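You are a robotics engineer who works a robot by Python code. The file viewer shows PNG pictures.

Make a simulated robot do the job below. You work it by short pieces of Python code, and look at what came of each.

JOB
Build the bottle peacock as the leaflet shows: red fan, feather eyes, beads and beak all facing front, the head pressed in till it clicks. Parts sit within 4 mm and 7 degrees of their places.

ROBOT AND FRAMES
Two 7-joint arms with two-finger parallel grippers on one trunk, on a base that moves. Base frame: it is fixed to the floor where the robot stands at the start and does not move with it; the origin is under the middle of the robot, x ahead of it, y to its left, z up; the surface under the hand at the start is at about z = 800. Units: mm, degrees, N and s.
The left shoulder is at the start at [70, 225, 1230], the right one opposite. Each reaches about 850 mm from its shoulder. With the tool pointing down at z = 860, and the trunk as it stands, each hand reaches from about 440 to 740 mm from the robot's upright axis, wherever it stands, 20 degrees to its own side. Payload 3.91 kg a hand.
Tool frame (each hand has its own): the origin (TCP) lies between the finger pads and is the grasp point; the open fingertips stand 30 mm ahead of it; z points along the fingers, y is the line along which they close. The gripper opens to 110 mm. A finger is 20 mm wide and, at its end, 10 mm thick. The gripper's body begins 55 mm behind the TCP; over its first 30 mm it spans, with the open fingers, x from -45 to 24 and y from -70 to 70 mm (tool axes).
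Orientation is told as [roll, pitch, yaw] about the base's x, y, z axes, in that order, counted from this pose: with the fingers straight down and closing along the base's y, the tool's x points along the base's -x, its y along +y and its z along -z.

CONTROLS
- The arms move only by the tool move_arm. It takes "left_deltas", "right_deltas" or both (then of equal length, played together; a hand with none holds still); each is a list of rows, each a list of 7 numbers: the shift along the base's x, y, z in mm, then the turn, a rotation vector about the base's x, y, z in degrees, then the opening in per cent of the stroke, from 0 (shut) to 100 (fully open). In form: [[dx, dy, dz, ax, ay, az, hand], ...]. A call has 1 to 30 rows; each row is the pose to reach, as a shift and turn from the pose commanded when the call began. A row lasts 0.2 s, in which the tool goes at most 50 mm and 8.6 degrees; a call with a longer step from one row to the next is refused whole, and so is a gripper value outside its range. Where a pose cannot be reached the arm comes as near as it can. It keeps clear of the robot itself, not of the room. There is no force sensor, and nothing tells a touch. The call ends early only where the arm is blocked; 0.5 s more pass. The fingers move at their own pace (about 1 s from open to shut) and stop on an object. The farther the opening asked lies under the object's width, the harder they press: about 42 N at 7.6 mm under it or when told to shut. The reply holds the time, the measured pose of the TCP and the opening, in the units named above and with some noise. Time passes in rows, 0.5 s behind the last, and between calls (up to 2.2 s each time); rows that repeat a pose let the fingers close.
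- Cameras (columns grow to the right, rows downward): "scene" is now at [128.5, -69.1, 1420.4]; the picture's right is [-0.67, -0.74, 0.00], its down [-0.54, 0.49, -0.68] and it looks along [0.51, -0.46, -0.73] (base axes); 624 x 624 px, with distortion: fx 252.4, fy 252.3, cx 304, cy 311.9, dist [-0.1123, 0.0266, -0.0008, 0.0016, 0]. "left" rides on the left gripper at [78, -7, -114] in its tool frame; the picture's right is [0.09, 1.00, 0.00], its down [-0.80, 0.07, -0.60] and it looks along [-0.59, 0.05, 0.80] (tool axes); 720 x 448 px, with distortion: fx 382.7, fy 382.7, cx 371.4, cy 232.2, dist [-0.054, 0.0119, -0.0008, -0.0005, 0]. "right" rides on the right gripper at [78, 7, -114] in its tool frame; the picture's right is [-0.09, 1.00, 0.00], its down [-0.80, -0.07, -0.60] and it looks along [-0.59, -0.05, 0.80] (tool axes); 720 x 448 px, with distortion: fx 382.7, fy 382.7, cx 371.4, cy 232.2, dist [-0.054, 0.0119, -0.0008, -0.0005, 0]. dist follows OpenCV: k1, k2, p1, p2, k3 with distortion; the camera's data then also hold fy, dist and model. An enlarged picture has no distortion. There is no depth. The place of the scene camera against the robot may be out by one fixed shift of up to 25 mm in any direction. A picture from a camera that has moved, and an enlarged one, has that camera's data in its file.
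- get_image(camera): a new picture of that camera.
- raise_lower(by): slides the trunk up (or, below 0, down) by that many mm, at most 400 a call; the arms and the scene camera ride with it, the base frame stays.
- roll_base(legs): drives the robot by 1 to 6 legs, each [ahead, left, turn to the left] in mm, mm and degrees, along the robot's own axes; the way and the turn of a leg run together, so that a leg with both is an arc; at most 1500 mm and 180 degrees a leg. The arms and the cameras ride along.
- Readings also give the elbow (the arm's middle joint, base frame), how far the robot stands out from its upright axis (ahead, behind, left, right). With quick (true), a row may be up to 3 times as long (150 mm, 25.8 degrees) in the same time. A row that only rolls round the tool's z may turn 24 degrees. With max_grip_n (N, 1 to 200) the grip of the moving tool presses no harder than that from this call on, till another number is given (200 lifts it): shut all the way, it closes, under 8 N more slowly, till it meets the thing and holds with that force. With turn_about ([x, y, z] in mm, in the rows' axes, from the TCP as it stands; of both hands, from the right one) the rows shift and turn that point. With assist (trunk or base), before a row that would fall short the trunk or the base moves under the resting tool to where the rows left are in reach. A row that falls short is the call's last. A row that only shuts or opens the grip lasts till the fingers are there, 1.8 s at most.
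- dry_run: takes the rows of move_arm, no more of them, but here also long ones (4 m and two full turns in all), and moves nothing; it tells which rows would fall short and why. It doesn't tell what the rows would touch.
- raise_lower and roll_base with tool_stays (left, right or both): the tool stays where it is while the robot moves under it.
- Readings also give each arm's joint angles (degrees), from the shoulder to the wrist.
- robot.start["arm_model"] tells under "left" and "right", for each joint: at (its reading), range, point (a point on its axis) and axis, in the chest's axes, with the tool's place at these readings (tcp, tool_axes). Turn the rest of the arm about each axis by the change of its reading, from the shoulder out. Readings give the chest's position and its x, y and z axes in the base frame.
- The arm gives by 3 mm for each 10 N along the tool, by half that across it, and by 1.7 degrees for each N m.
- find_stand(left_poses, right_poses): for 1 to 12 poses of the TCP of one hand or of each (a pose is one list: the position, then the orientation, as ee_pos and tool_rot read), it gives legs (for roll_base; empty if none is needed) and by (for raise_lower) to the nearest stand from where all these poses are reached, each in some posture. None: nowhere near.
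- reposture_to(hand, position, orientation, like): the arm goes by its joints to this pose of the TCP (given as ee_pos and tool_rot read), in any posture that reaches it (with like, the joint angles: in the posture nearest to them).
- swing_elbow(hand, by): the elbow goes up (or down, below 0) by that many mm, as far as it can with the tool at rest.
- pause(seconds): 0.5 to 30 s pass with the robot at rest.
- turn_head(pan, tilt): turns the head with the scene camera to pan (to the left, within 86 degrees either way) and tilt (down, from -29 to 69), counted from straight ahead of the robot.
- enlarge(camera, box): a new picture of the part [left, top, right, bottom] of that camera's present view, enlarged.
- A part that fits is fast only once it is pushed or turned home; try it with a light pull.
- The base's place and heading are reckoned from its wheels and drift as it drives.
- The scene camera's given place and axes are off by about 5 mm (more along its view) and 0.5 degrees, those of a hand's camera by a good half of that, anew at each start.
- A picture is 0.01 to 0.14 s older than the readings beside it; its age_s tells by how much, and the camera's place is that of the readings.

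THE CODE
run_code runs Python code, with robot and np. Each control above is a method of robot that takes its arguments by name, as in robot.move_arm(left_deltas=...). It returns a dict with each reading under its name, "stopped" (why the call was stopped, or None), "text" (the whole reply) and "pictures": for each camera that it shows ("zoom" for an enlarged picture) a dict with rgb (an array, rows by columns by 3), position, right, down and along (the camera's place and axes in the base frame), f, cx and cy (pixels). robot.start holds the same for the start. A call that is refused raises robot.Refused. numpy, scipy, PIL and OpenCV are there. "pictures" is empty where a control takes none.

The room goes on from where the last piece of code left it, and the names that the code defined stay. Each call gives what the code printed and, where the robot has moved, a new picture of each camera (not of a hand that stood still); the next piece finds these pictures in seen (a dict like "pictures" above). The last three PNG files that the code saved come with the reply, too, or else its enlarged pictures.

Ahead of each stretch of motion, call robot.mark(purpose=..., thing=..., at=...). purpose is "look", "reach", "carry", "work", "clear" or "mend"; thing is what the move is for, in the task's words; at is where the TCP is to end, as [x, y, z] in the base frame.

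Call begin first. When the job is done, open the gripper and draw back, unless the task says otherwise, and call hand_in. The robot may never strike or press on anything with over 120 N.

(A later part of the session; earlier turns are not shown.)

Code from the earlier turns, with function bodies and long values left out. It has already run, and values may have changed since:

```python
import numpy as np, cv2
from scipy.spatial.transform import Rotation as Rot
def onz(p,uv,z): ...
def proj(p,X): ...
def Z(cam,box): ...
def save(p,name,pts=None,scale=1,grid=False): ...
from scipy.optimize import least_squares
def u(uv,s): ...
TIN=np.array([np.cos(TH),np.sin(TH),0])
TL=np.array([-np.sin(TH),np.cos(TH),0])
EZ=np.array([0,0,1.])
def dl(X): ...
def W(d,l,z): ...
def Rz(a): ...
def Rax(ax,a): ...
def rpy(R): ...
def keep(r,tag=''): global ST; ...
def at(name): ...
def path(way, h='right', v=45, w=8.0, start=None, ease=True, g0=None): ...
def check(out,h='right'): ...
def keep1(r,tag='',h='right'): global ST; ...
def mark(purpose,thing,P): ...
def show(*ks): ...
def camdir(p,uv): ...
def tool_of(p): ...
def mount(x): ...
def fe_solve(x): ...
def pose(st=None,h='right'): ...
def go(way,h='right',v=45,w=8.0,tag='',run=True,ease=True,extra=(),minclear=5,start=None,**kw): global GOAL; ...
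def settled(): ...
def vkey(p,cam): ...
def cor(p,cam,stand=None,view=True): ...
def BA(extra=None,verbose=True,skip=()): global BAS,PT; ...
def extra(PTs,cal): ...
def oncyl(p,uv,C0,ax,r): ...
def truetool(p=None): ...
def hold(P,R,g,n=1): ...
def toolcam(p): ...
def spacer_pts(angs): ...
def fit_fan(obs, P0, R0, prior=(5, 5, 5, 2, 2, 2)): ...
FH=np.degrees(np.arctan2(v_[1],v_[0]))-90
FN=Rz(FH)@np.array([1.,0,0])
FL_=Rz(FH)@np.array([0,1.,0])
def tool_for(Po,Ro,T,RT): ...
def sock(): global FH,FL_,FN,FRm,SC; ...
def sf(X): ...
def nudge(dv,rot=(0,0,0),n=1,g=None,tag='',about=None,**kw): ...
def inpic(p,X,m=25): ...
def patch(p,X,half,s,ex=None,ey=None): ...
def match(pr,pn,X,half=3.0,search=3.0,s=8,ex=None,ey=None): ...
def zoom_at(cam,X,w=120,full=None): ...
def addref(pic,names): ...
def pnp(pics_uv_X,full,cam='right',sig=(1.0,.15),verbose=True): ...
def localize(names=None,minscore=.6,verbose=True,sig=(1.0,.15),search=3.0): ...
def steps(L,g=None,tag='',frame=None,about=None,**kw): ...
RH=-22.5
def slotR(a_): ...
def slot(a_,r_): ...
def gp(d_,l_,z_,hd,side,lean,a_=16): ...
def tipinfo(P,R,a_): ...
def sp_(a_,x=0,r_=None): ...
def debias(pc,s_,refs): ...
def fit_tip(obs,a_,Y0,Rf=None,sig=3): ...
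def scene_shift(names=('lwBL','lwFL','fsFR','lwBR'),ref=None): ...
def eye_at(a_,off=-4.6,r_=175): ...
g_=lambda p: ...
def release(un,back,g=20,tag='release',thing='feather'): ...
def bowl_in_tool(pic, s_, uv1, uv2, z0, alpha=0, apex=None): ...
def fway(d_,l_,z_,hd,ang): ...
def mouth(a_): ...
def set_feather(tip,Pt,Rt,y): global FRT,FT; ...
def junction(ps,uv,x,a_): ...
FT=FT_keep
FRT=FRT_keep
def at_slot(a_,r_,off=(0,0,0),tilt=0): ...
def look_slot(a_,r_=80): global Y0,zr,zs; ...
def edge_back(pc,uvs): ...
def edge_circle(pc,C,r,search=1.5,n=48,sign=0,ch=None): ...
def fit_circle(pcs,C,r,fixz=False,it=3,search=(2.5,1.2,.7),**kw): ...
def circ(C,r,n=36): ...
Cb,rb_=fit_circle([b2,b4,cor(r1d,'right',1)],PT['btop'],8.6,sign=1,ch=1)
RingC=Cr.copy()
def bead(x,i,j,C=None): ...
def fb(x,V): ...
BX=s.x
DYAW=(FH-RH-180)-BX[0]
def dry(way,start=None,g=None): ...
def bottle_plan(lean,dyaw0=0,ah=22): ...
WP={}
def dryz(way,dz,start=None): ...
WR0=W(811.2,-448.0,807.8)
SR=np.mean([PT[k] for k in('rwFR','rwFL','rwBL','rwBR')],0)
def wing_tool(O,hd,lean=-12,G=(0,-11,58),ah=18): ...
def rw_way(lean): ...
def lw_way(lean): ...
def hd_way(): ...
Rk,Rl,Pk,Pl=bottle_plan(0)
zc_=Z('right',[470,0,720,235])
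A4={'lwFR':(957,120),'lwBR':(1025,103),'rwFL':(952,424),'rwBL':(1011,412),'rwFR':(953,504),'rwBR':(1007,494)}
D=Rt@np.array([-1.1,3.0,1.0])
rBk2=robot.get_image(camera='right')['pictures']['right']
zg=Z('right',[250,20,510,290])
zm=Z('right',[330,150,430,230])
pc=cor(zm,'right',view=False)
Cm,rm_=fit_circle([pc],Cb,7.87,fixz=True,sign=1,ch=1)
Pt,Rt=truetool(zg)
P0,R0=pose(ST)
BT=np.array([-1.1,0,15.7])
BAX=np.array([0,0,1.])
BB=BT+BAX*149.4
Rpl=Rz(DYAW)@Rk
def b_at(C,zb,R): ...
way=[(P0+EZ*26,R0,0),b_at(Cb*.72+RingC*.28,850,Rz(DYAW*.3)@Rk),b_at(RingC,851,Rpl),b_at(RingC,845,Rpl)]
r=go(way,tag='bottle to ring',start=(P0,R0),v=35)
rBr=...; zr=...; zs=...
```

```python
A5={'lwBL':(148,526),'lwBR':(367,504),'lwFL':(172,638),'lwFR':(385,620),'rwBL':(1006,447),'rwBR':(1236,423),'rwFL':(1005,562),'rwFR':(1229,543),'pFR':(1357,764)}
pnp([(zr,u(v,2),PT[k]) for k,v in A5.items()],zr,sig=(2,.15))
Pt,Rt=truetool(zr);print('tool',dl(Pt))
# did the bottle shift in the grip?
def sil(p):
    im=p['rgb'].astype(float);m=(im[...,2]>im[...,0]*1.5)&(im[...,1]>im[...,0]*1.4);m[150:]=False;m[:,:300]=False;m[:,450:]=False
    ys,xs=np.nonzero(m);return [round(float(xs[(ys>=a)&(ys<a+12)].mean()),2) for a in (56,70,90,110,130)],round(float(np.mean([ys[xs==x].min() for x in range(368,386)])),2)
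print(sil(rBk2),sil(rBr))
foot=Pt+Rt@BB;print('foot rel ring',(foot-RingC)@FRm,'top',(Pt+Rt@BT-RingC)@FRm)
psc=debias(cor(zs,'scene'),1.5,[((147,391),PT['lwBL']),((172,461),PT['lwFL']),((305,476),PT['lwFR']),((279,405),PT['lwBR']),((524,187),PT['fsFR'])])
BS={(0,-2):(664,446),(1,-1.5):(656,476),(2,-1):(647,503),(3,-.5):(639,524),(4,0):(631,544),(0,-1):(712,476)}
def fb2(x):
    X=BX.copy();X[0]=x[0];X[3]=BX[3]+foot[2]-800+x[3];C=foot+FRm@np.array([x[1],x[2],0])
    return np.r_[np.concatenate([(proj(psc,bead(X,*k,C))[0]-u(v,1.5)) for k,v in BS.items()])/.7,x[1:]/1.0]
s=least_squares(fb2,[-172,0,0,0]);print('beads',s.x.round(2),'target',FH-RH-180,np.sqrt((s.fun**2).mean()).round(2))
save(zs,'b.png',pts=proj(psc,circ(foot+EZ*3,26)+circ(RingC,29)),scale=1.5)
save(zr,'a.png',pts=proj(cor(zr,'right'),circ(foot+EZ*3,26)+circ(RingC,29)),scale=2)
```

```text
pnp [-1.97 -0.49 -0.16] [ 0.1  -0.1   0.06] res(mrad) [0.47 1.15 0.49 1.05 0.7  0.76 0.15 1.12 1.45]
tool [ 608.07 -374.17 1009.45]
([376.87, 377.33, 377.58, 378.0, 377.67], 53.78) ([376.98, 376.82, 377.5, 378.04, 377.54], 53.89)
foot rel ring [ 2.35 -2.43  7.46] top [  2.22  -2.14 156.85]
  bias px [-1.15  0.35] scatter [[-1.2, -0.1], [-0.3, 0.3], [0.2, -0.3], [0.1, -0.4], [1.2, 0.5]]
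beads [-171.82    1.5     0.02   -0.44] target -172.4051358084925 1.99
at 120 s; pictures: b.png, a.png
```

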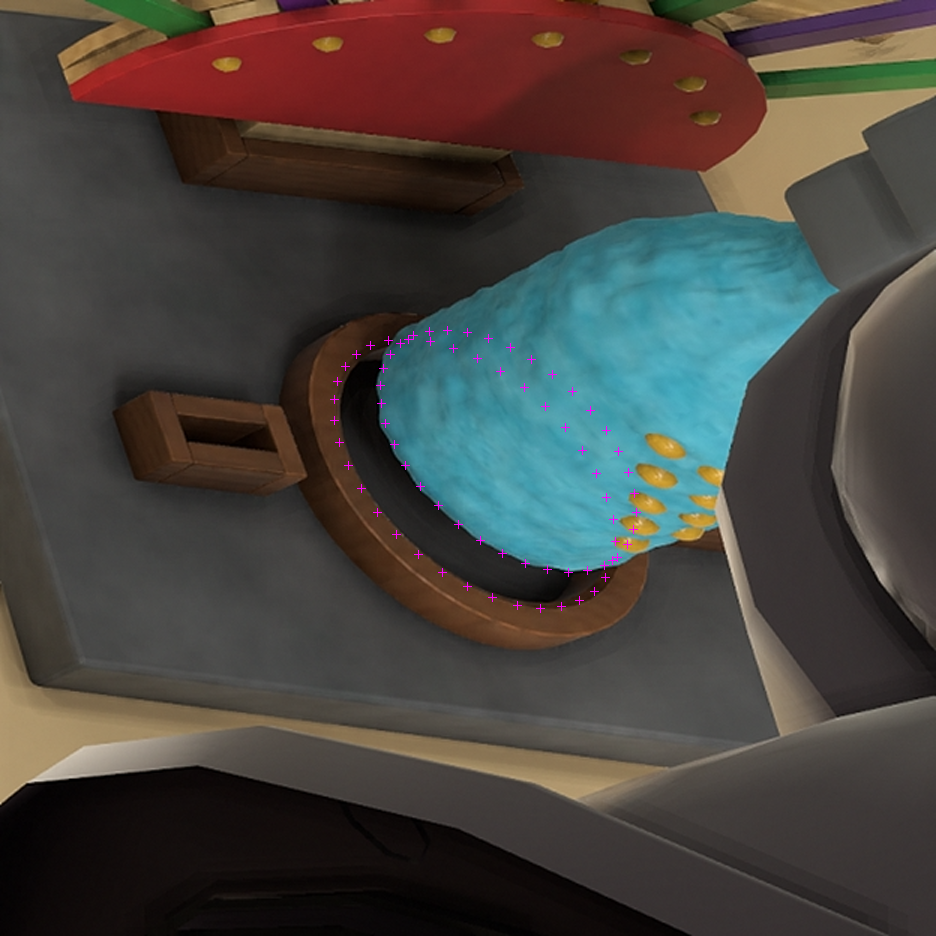

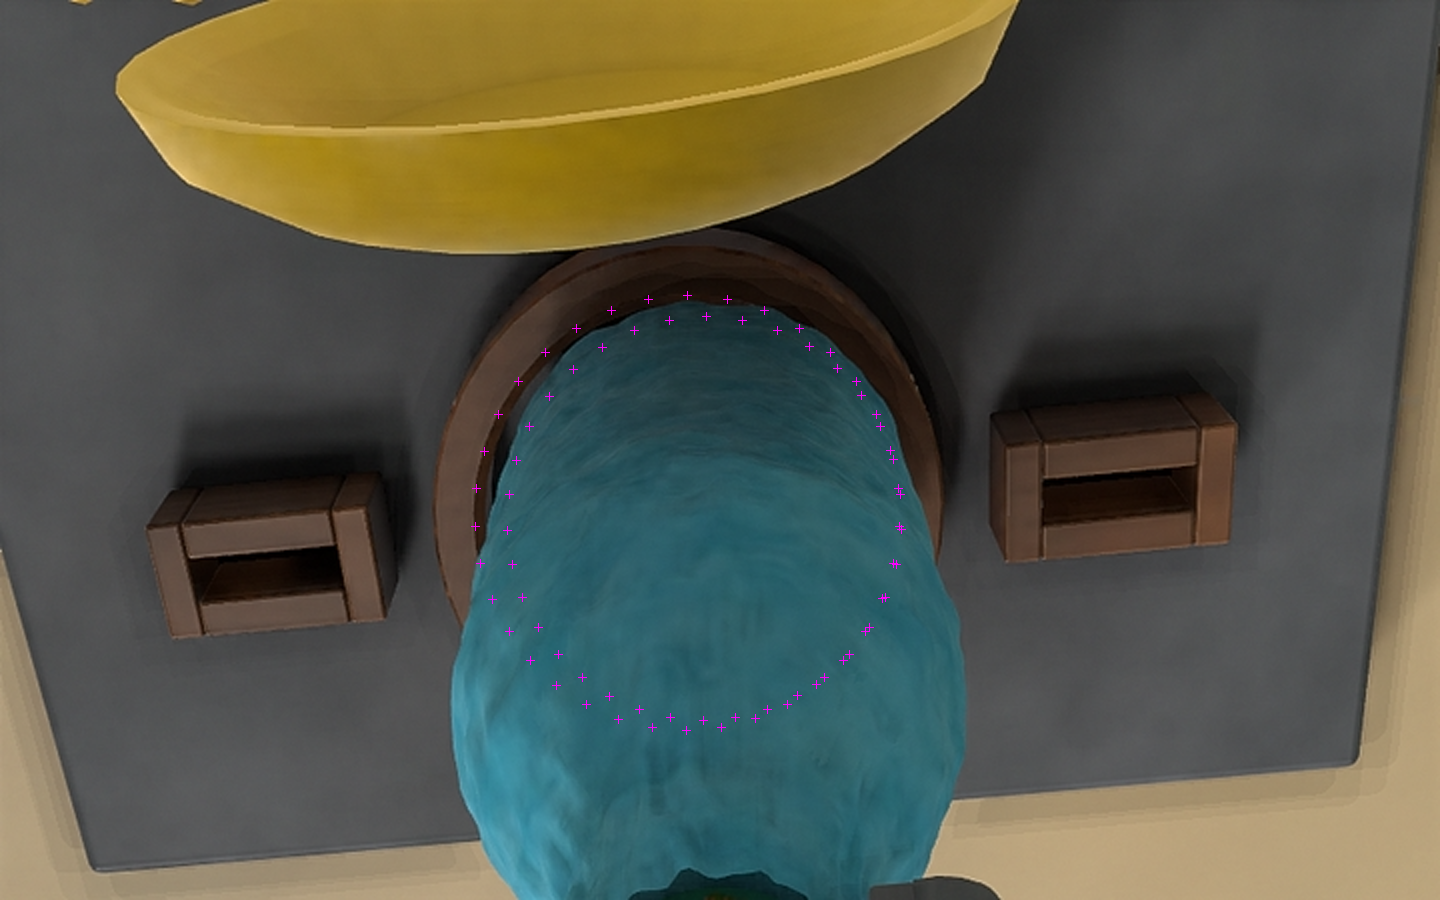

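```python
BB=BB+np.array([1.4,0,0])
mark('carry','bottle',pose(ST)[0]+FRm@np.array([-3.6,2.5,-21.5]))
r=steps([(-3.6,2.5,-3,0,0,-.4),(-3.6,2.5,-12.5,0,0,-.4)],tag='foot in ring')
zr=Z('right',[250,0,510,162]);save(zr,'a.png',scale=2)
zs=zoom_at('scene',RingC,w=70);save(zs,'b.png',scale=1.5)
```

```text
foot in ring stopped: None t 120.8 dl [ 605.42 -371.17  996.2 ] [0.3, 0.0, 164.5] gap 23.0 q [42.6, 127.4, -98.7, 109.1, -36.3, 11.1, -74.1] elbow [ 413. -362. 1482.] chest z 1361.7
   asked [ -3.6   2.5 -12.5] [ 0.   0.  -0.4] read [ -2.33   3.31 -13.7 ] [ 0.1 -0.  -0.5] dq [ 2.1 -1.6 -2.8 -0.2  0.7 -2.1  0.3]
at 121 s; pictures: scene, right, a.png, b.png
```

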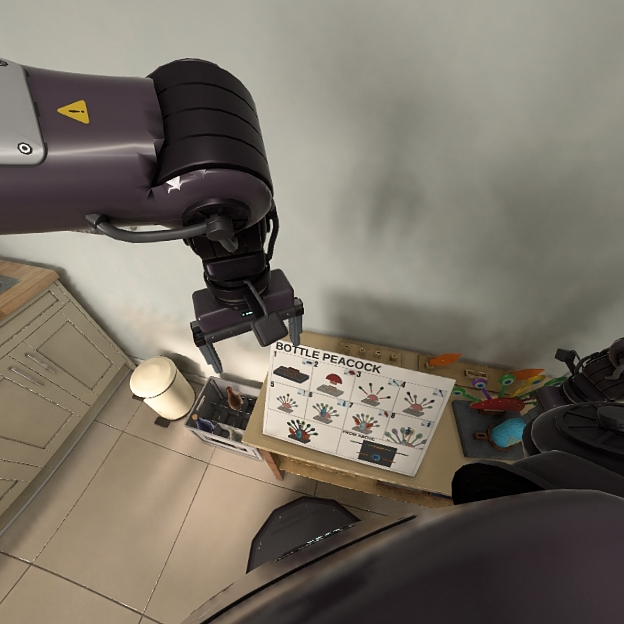

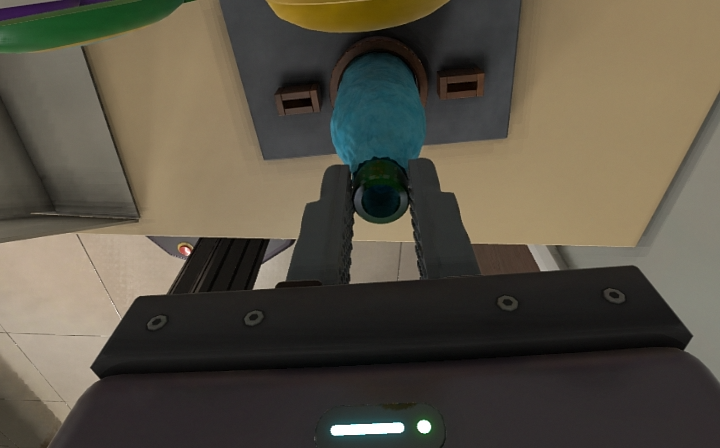

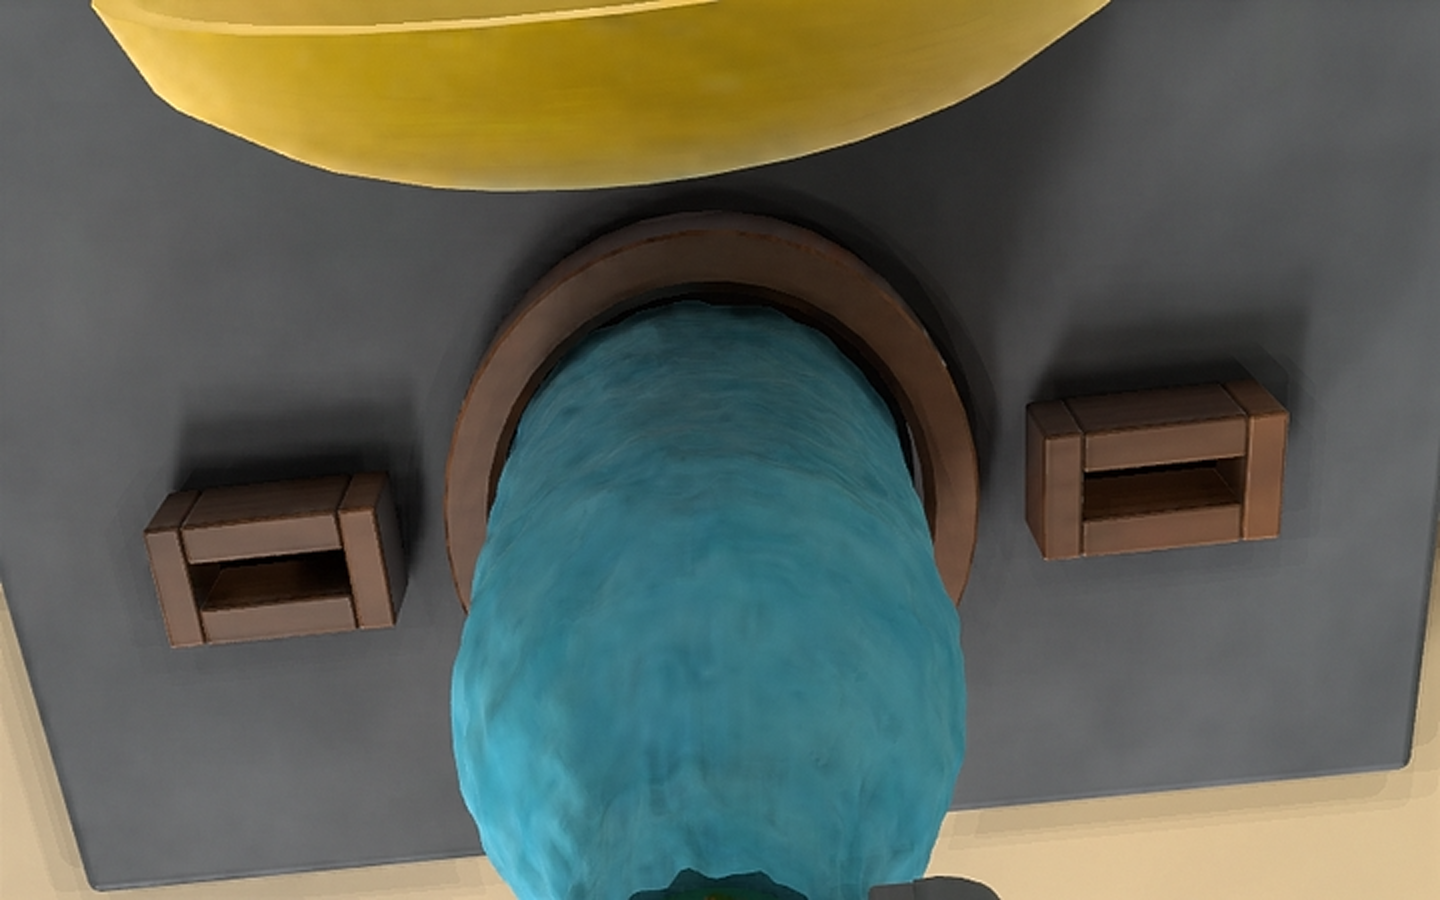

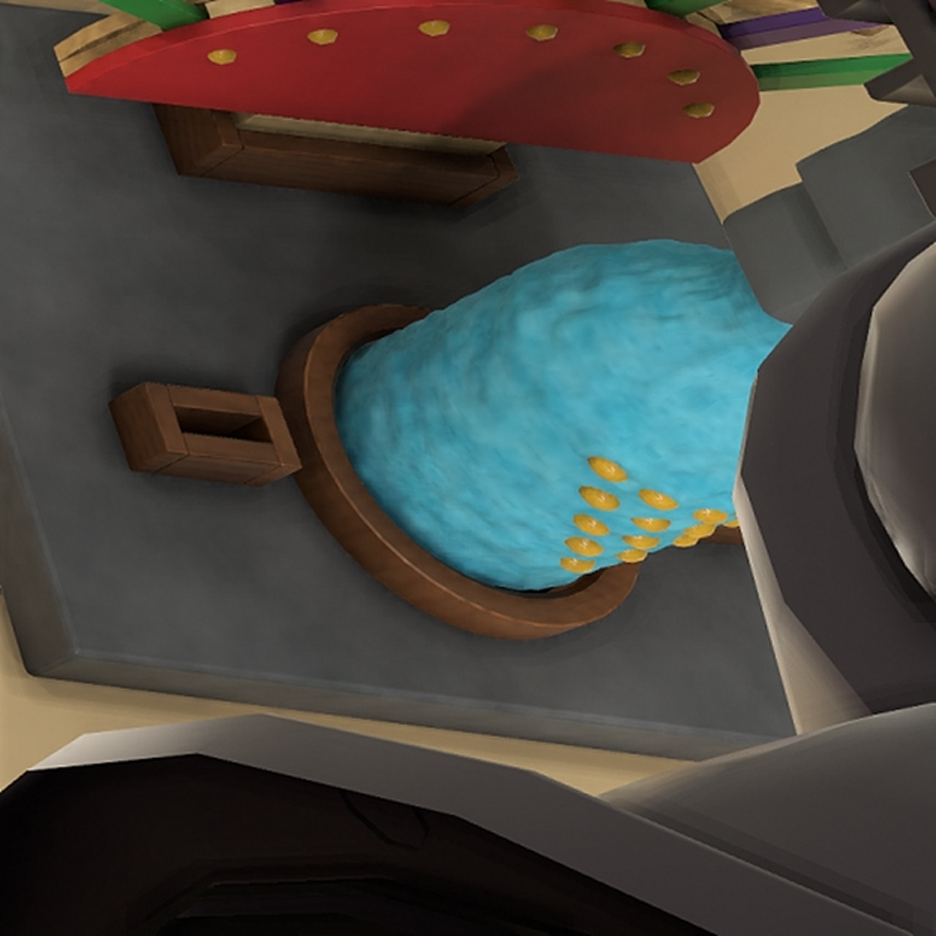

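```python
r=steps([(-.4,-.7,-5),(-.4,-.7,-10.5)],tag='bottle down')
zr=Z('right',[250,0,510,162]);save(zr,'a.png',scale=2)
zs=zoom_at('scene',RingC,w=70);save(zs,'b.png',scale=1.5)
print(dl(truetool(zr)[0]),sil(robot.get_image(camera='right')['pictures']['right']))
```

```text
bottle down stopped: None t 121.5 dl [ 604.59 -372.81  990.4 ] [0.3, 0.1, 164.4] gap 22.8 q [42.7, 126.1, -100.0, 107.8, -34.9, 11.1, -74.3] elbow [ 415. -359. 1478.] chest z 1363.2
   asked [ -0.4  -0.7 -10.5] [0. 0. 0.] read [-1.04 -1.52 -5.8 ] [-0.  -0.1 -0.1] dq [ 0.1 -1.3 -1.3 -1.3  1.4  0.  -0.2]
[ 605.98 -371.99  988.96] ([376.51, 377.04, 377.33, 378.12, 377.5], 54.72)
at 122 s; pictures: scene, right, a.png, b.png
```

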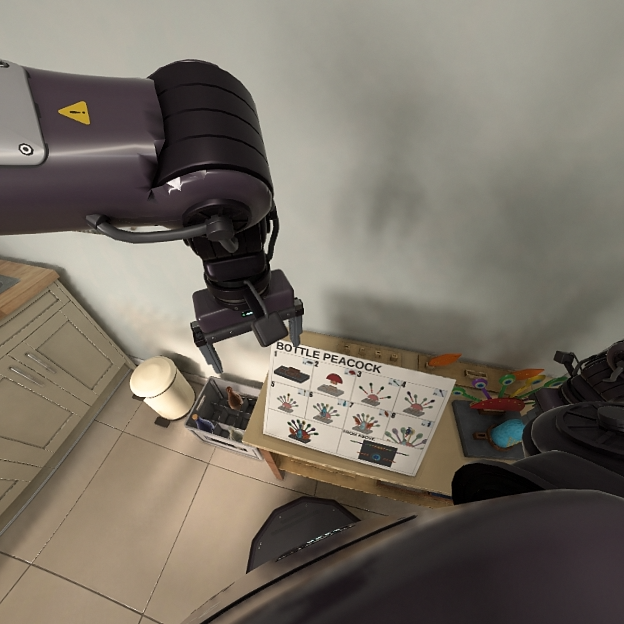

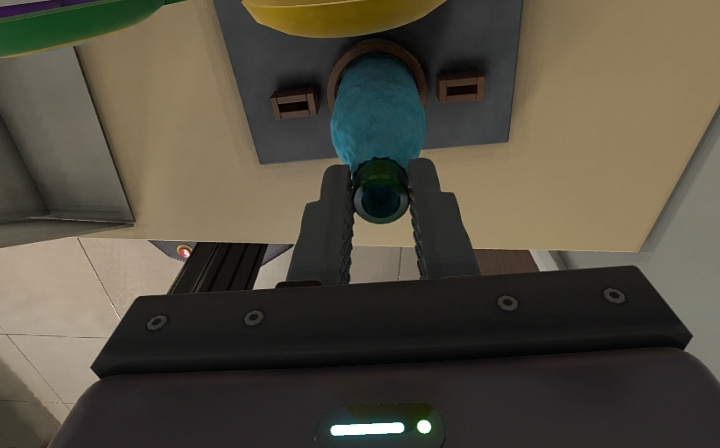

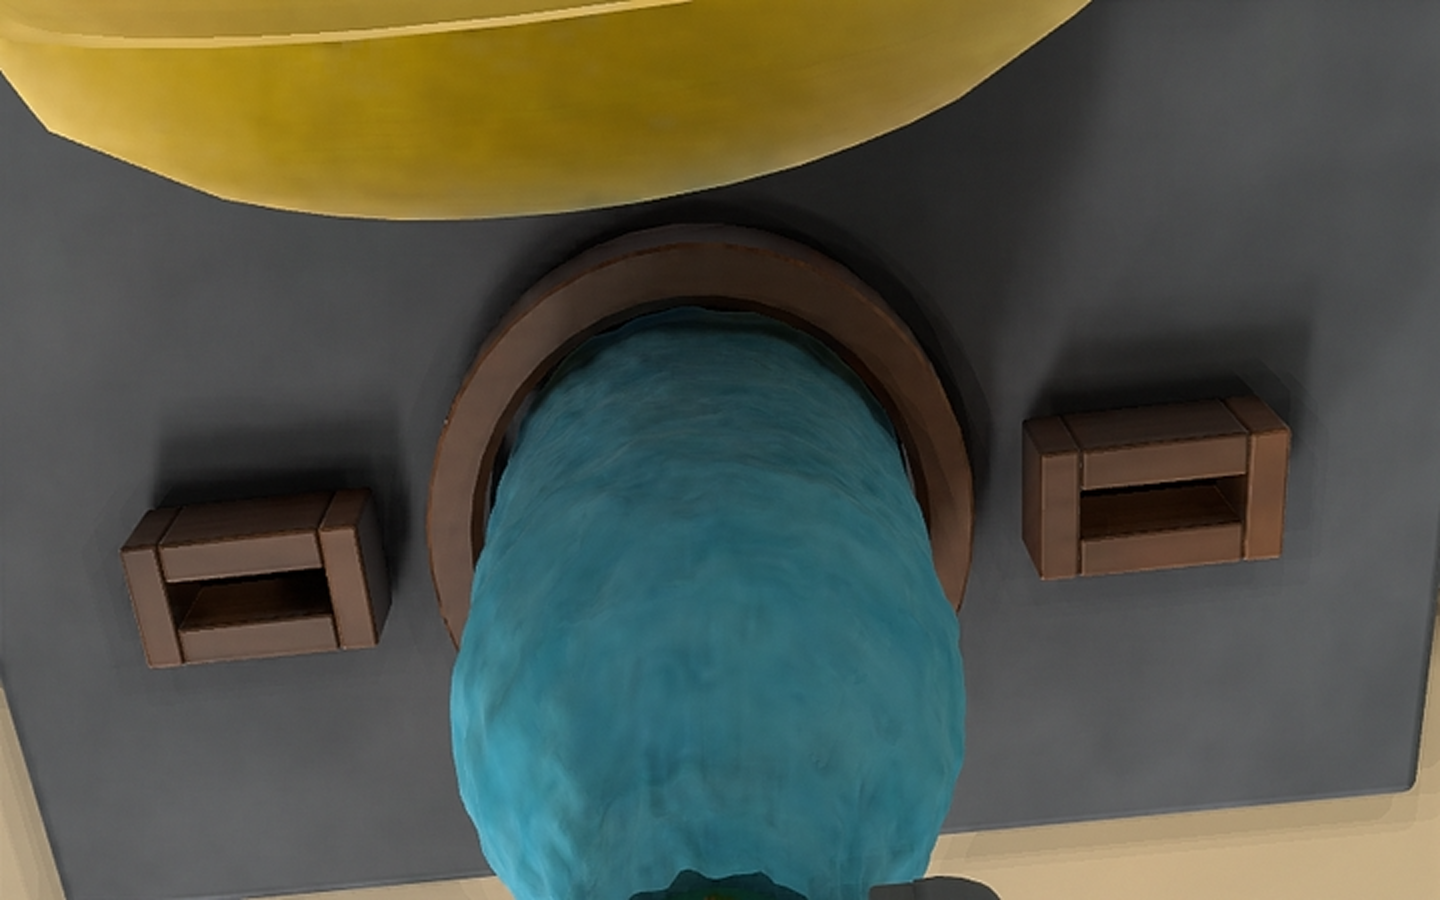

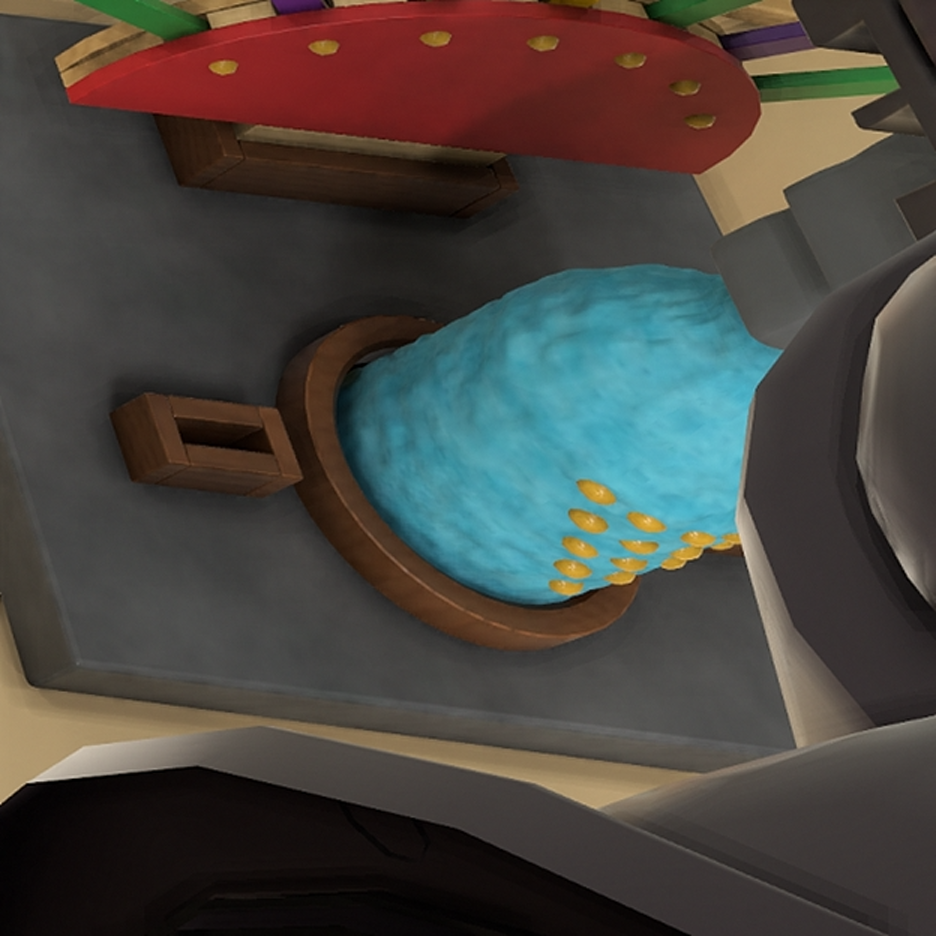

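```python
psc=debias(cor(zs,'scene'),1.5,[((144,393),PT['lwBL']),((169,463),PT['lwFL']),((302,478),PT['lwFR']),((276,407),PT['lwBR']),((520,189),PT['fsFR'])])
BS={(0,-2):(596,492),(1,-1.5):(588,520),(2,-1):(580,547),(3,-.5):(572,568),(4,0):(566,588),(0,-1):(645,521),(1,-.5):(638,546),(2,0):(629,564),(0,0):(698,539)}
foot=np.r_[RingC[:2],823.8]
s=least_squares(fb2,[-172,0,0,0]);print('beads',s.x.round(2),'target',FH-RH-180,np.sqrt((s.fun**2).mean()).round(2))
P0,R0=pose(ST)
Pk,Rk=wing_tool(WR0,RH,-12);print(dl(Pk))
for dz in (0,-10,-20):
    print(dz,dryz([(P0+EZ*(60+dz-130),R0,20)]+[(P,R,g) for P,R,g in rw_way(-12)],dz-130))
    print(dz,dryz([(P0+EZ*(60+dz-130),R0,20)]+[(P,R,g) for P,R,g in lw_way(-12)],dz-130))
for ex in (10,20,30): print('reach margin',ex,dryz([(W(700,-480,1120),Rk,20),(Pk+EZ*60,Rk,20),(Pk+TIN*ex*.7-TL*ex*.6,Rk,20)],-130))
```

```text
bias px [-0.67  0.49] scatter [[-1.5, -0.0], [-0.4, 0.5], [0.4, -0.0], [0.3, -0.4], [1.3, -0.1]]
beads [-174.07   -0.64   -1.23    0.  ] target -172.4051358084925 1.26
[ 811.2  -462.74  883.41]
0 every row is in reach
0 every row is in reach
-10 every row is in reach
-10 row 10 (row 10: joint 2, 5 at its end (1 is at the shoulder); short by 12.0 mm and 7.0 degrees; another posture of the arm reaches the last pose
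-20 every row is in reach
-20 row 3, 4, 5, 6, 7, 8, 9, 10, 11, 12, 13 (row 3: joint 2, 5 at its end (1 is at the shoulder); short by 173.0 mm and 0.0 degrees; another posture of the arm reaches the last pose
reach margin 10 every row is in reach
reach margin 20 row 3 (row 3: joint 1 at its end (1 is at the shoulder); short by 12.0 mm and 0.0 degrees; another posture of the arm reaches the last pose
reach margin 30 row 3 (row 3: joint 1 at its end (1 is at the shoulder); short by 22.0 mm and 0.0 degrees; the last pose is in reach with the trunk moved by -50.0 mm
at 122 s; pictures: scene
```

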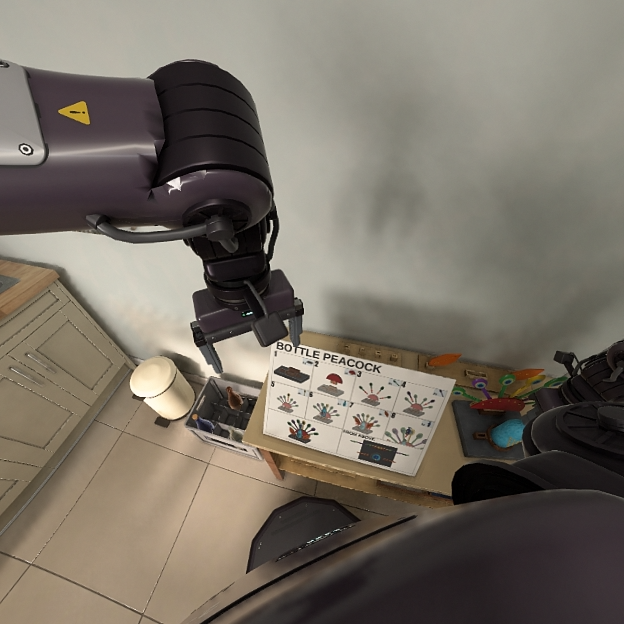

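```python
r=release(EZ*3.5,45,g=44,thing='bottle')
Pk,Rk=wing_tool(WR0,RH,-7,G=(0,-11,60));Rt_=Rax(TL,-1.5);Rk=Rt_@Rk;Pk=WR0+Rt_@(Pk-WR0)
P0,R0=pose(ST)
zm=Z('right',[330,90,430,170]);pc=cor(zm,'right',view=False);rBrel=robot.get_image(camera='right')['pictures']['right']
zr5=Z('right',[250,0,510,162]);save(zr5,'a.png',scale=2)
way=[(W(615,-385,1100),Rz(15)@R0,36),(W(690,-440,1115),Rz(-30)@Rk,26),(W(790,-470,1105),Rk,20)]
mark('reach','wing',Pk)
r=go(way,tag='over to right wing',start=(P0,R0),minclear=15)
if r:
    r=robot.raise_lower(by=-130);keep(r,'trunk down')
    zg=Z('right',[300,20,560,230]);save(zg,'b.png',scale=1.5)
```

```text
release stopped: None t 123.3 dl [ 606.76 -372.56 1033.4 ] [0.1, -0.1, 164.3] gap 47.7 q [40.5, 132.5, -93.2, 111.4, -39.6, 14.9, -74.2] elbow [ 398. -353. 1508.] chest z 1362.7
   asked [-0.01  0.25 48.5 ] [0. 0. 0.] read [ 2.1 -0.6 43. ] [ 0.25  0.14 -0.1 ] dq [-2.2  6.4  6.8  3.6 -4.7  3.8  0.1]
12 rows ({'back': (34, 11), 'side': (125, 11), 'leaf': (177, 0), 'table': (218, 0)}, array([  -4.,  113.,  -64.,   57.,  -27.,   59., -154.]), 0.0)
over to right wing stopped: None t 126.5 dl [ 787.88 -468.56 1106.2 ] [1.5, 7.2, -112.1] gap 21.9 q [-1.5, 115.1, -66.7, 59.5, -25.6, 58.3, -153.6] elbow [ 530. -304. 1473.] chest z 1362.4
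   miss [-2.12  1.44  1.2 ] [0.2  0.01 0.22]
trunk down stopped: None | t 128.6 | base [167.8, -19.3, 15.2] chest [165.4, -22.7, 1231.2]
   left [536.0, 25.8, 1123.7] [0.0, 0.1, 15.2] gap 110.2 q [129.3, 6.5, -99.4, 102.9, -75.8, 36.8, -172.1] elbow dl [ 252.26  419.79 1420.4 ]
   right [546.7, -734.3, 976.5] [1.5, 7.2, -112.1] gap 21.9 q [-1.7, 115.5, -67.1, 59.9, -24.5, 58.6, -152.8] elbow dl [ 530.5  -308.14 1344.1 ]
at 129 s; pictures: scene, right, left, a.png, b.png
```

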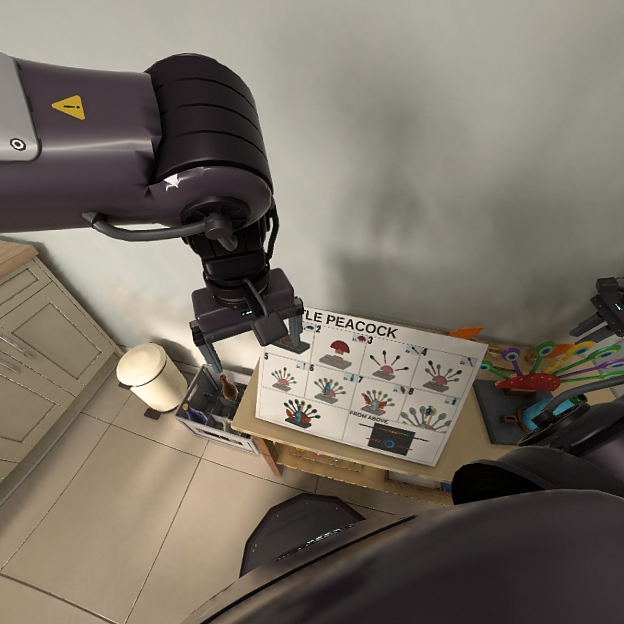

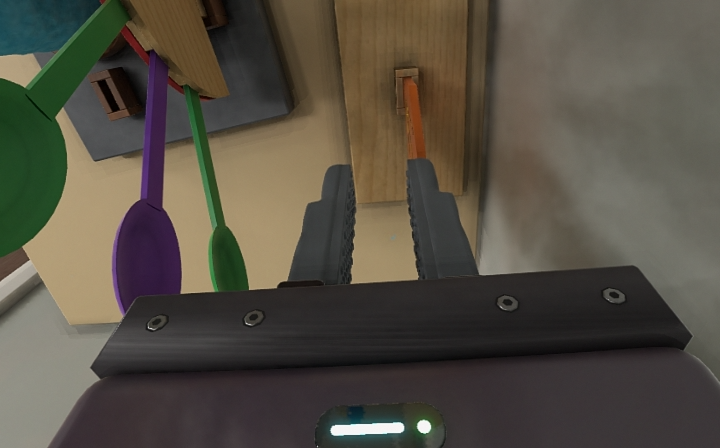

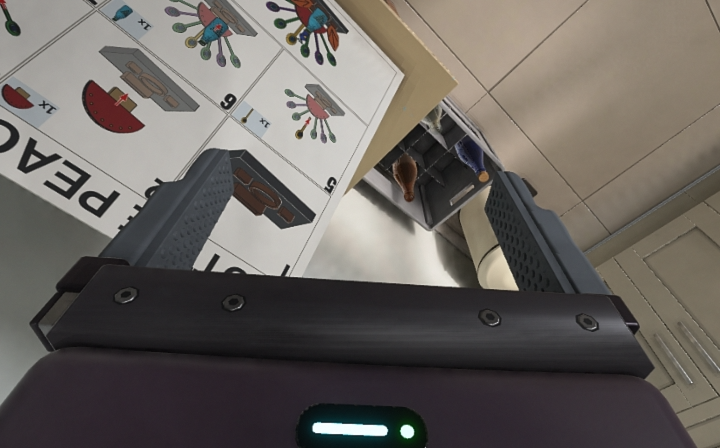

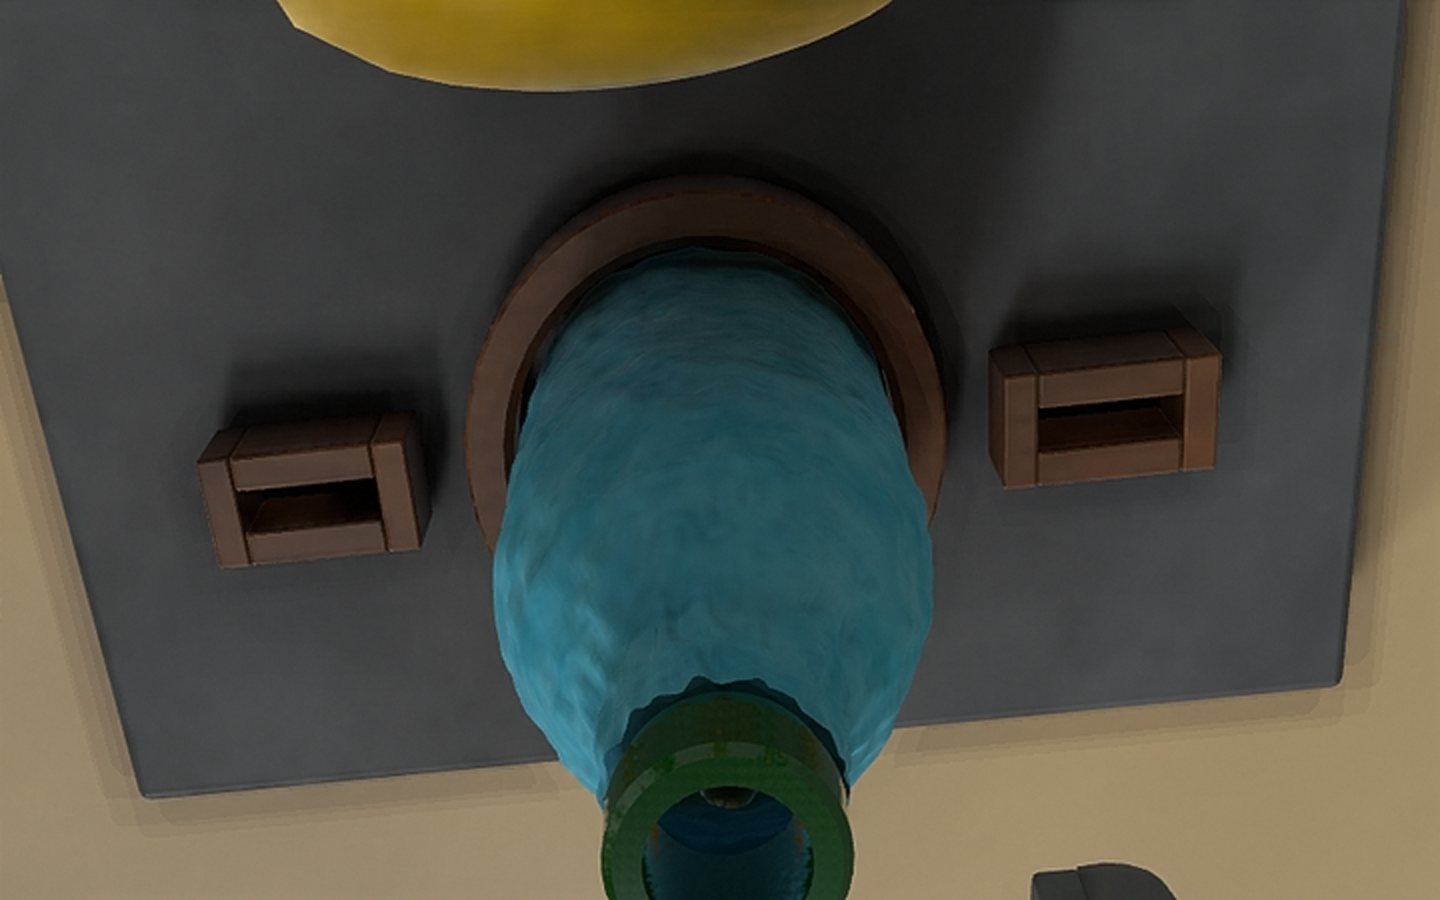

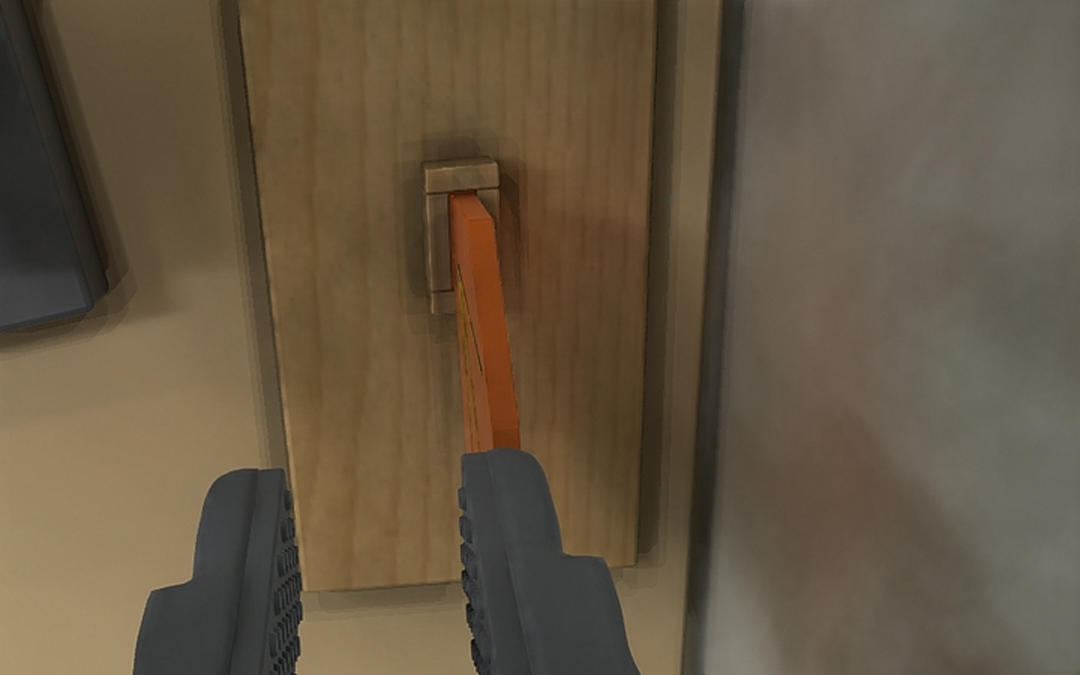

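```python
pc=cor(zg,'right',view=False)
dd=[]
for k,v in (('hFL',(425,169)),('hBL',(498,165)),('hFR',(432,313))): X=onz(pc,u(v,1.5),825.5);dd.append(X-WP[k]);print(k,dl(X).round(1),dl(X-WP[k]).round(1))
X=onz(pc,u((469,220),1.5),861.4);print('B',dl(X).round(1),dl(X-WP['B']).round(1))
e_=np.mean(dd,0);e_[2]=0
Pt,Rt=truetool(zg);P0,R0=pose(ST);print('tool',dl(Pt),'read',dl(P0))
Pg=P0+(Pk+e_-Pt)
way=[(Pg-Rk[:,2]*52,Rk,20),(Pg-Rk[:,2]*25,Rk,20),(Pg,Rk,20)]
mark('reach','wing',Pg)
r=go(way,tag='at right wing',start=(P0,R0),minclear=8,v=35)
if r:
    zg=Z('right',[290,40,470,290]);save(zg,'a.png',scale=1.5)
```

```text
hFL [ 803.  -432.1  825.5] [-0.3  0.8 -0.5]
hBL [ 818.6 -432.6  825.5] [-0.   0.2 -0.1]
hFR [ 803.  -462.2  825.5] [-1.4  1.   0.9]
B [ 808.7 -437.9  861.4] [-0.1  0.5  0. ]
tool [ 785.9  -467.39  977.69] read [ 786.09 -469.19  976.5 ]
4 rows ({'back': (16, 3), 'side': (125, 0), 'leaf': (183, 3), 'table': (49, 3)}, array([ -33.,  102.,  -40.,   46.,  -19.,   56., -148.]), 0.0)
at right wing stopped: None t 130.7 dl [ 809.  -461.   884.1] [1.6, 7.1, -112.4] gap 21.9 q [-25.4, 102.5, -46.3, 48.6, -19.6, 55.1, -148.7] elbow [ 558. -305. 1272.] chest z 1231.2
   miss [ 0.21  1.32 -0.35] [ 0.1  -0.09 -0.1 ]
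at 131 s; pictures: scene, right, a.png
```

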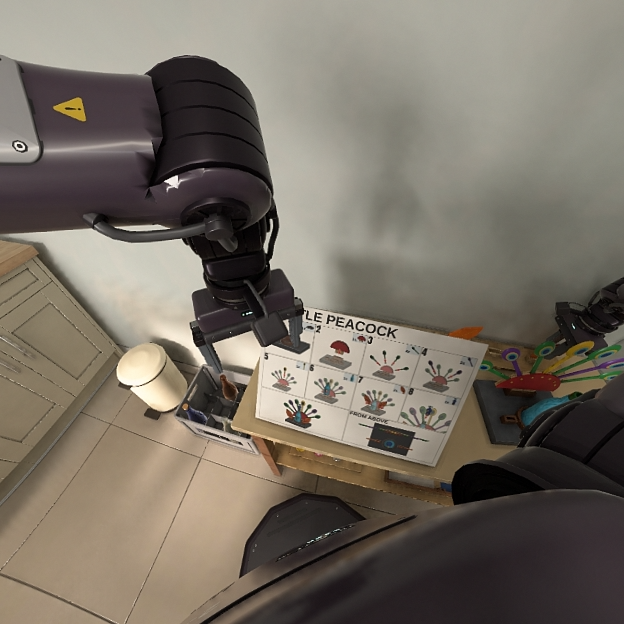

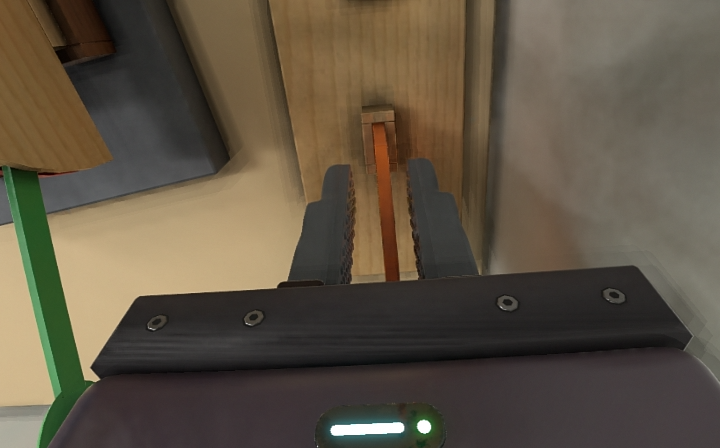

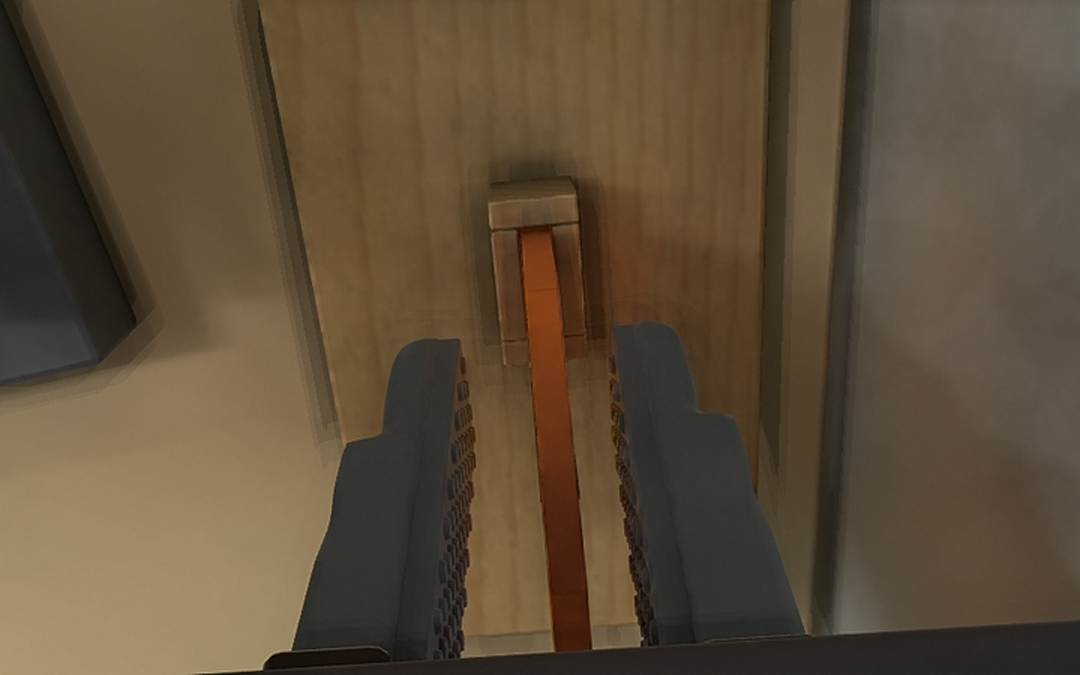

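```python
pc=cor(zg,'right',view=False);Pt,Rt=truetool(zg)
hc=[onz(pc,u(v,1.5),825.5) for v in ((490,202),(578,196),(504,366),(585,358))];print([dl(x).round(1) for x in hc]);hc=np.mean(hc,0)
Bm=onz(pc,u((541,290.5),1.5),861.4);print('holder',dl(hc),'B',dl(Bm),'B in tool',(Bm-Pt)@Rt,'holder in tool',(hc-Pt)@Rt)
D=Rt@np.array([0,0.8,0])
r=steps([(*D,0,0,0,0)],frame=np.eye(3),tag='grip right wing',max_grip_n=35)
zg2=Z('right',[290,40,470,290]);save(zg2,'a.png',scale=1.5)
```

```text
[array([ 803.2, -432.4,  825.5]), array([ 818.6, -432.8,  825.5]), array([ 802.8, -462.7,  825.5]), array([ 818.1, -462.5,  825.5])]
holder [ 810.68 -447.59  825.5 ] B [ 810.48 -438.19  861.4 ] B in tool [18.61  1.5  24.75] holder in tool [ 4.91  0.75 59.23]
grip right wing stopped: None t 132.2 dl [ 809.52 -461.22  884.4 ] [1.5, 6.9, -112.5] gap 4.1 q [-25.7, 102.6, -46.0, 48.6, -19.8, 55.0, -148.8] elbow [ 558. -306. 1273.] chest z 1231.0
   asked [ 0.74 -0.31  0.02] [0. 0. 0.] read [ 0.4 -0.4  0.3] [-0.15  0.17 -0.09] dq [-0.3  0.1  0.3  0.  -0.2 -0.1 -0.1]
at 132 s; pictures: scene, right, a.png
```

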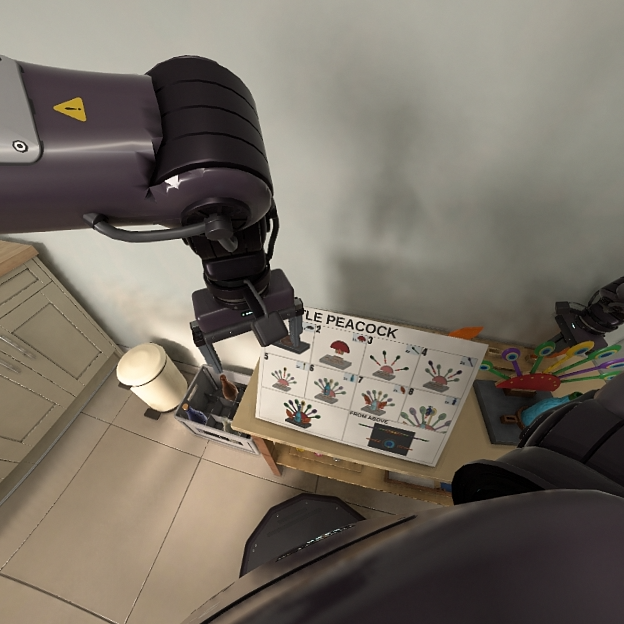

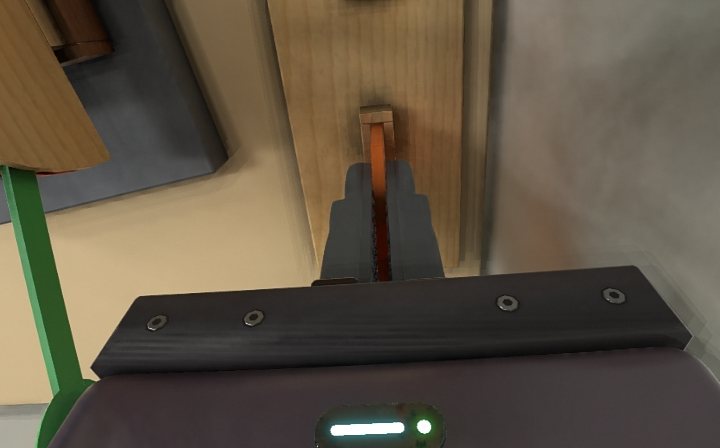

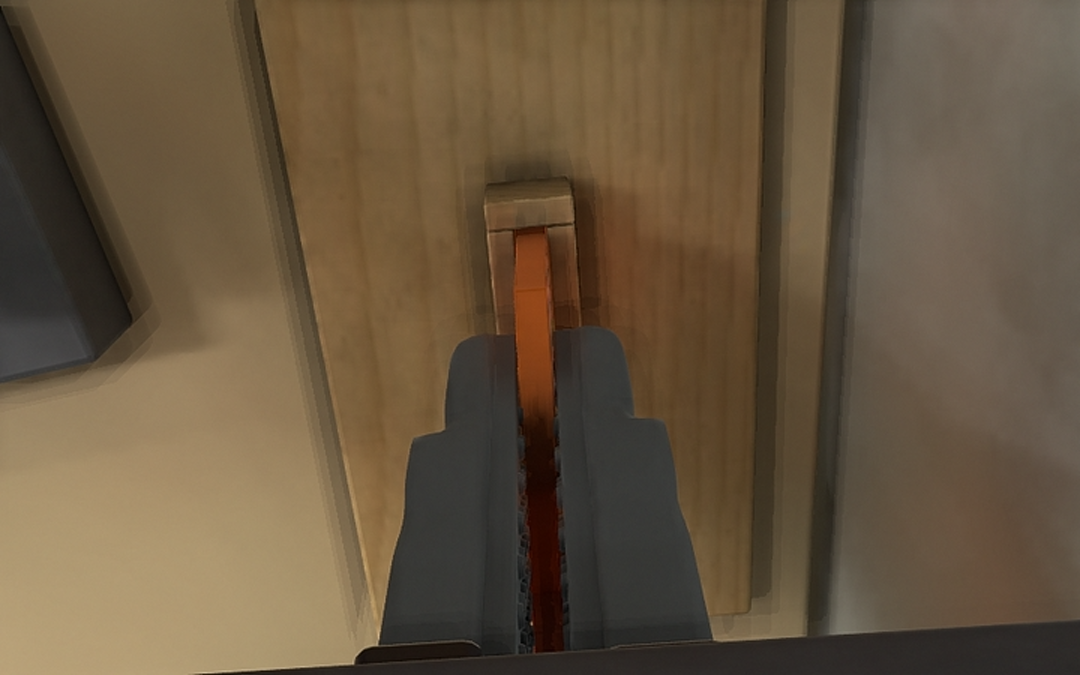

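```python
Pt,Rt=truetool(zg2);P0,R0=pose(ST)
ez=set_feather(np.r_[hc[:2],807.8],Pt,Rt,0.0);up=R0@ez
def w_at(O,hd,off=(0,0,0)): return (*tool_for(O+np.array(off,float),Rz(hd),FT,FRT),0)
way=[(P0+up*55,R0,0),w_at(W(785,-485,985),RH+2),w_at(W(745,-500,1022),RH+4),w_at(W(660,-500,1022),FH),w_at(W(606,-470,985),FH),w_at(SR,FH,EZ*80-FN*8-FL_*8),w_at(SR,FH,EZ*45),w_at(SR,FH,EZ*25)]
for P,R,g in path(way,start=(P0,R0)): print(dl(P).round(0),'tab',dl(P+R@FT).round(0),sf(P+R@FT).round(0))
go(way+[w_at(SR,FH,-EZ*4)],start=(P0,R0),run=False)
```

```text
FT raw [ 2.88 -2.28 76.77]
[ 809. -461.  907.] tab [ 811. -449.  831.] [ 116. -103.  -14.]
[ 806. -464.  948.] tab [ 808. -452.  872.] [ 113. -105.   27.]
[ 799. -475.  988.] tab [ 800. -463.  912.] [ 104. -116.   66.]
[ 792. -487. 1027.] tab [ 792. -475.  951.] [  94. -126.  106.]
[ 781. -498. 1065.] tab [ 781. -486.  989.] [  82. -136.  143.]
[ 752. -509. 1092.] tab [ 751. -498. 1016.] [  51. -143.  171.]
[ 713. -512. 1098.] tab [ 712. -500. 1022.] [  12. -140.  177.]
[ 672. -512. 1098.] tab [ 670. -500. 1022.] [ -30. -135.  177.]
[ 638. -499. 1082.] tab [ 636. -487. 1006.] [ -61. -117.  160.]
[ 608. -481. 1060.] tab [ 606. -470.  984.] [-89. -96. 139.]
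[ 607. -467. 1021.] tab [ 606. -455.  945.] [-88. -82. 100.]
[ 607. -452.  982.] tab [ 605. -440.  906.] [-86. -67.  61.]
[ 614. -442.  943.] tab [ 612. -430.  867.] [-78. -58.  21.]
[ 614. -442.  924.] tab [ 612. -430.  848.] [-78. -58.   3.]
14 rows ({'back': (16, 0), 'side': (84, 5), 'leaf': (194, 0), 'table': (60, 13)}, array([  25.,  126.,  -99.,   94.,  -19.,   35., -164.]), 0.0)
at 132 s; pictures: scene
```

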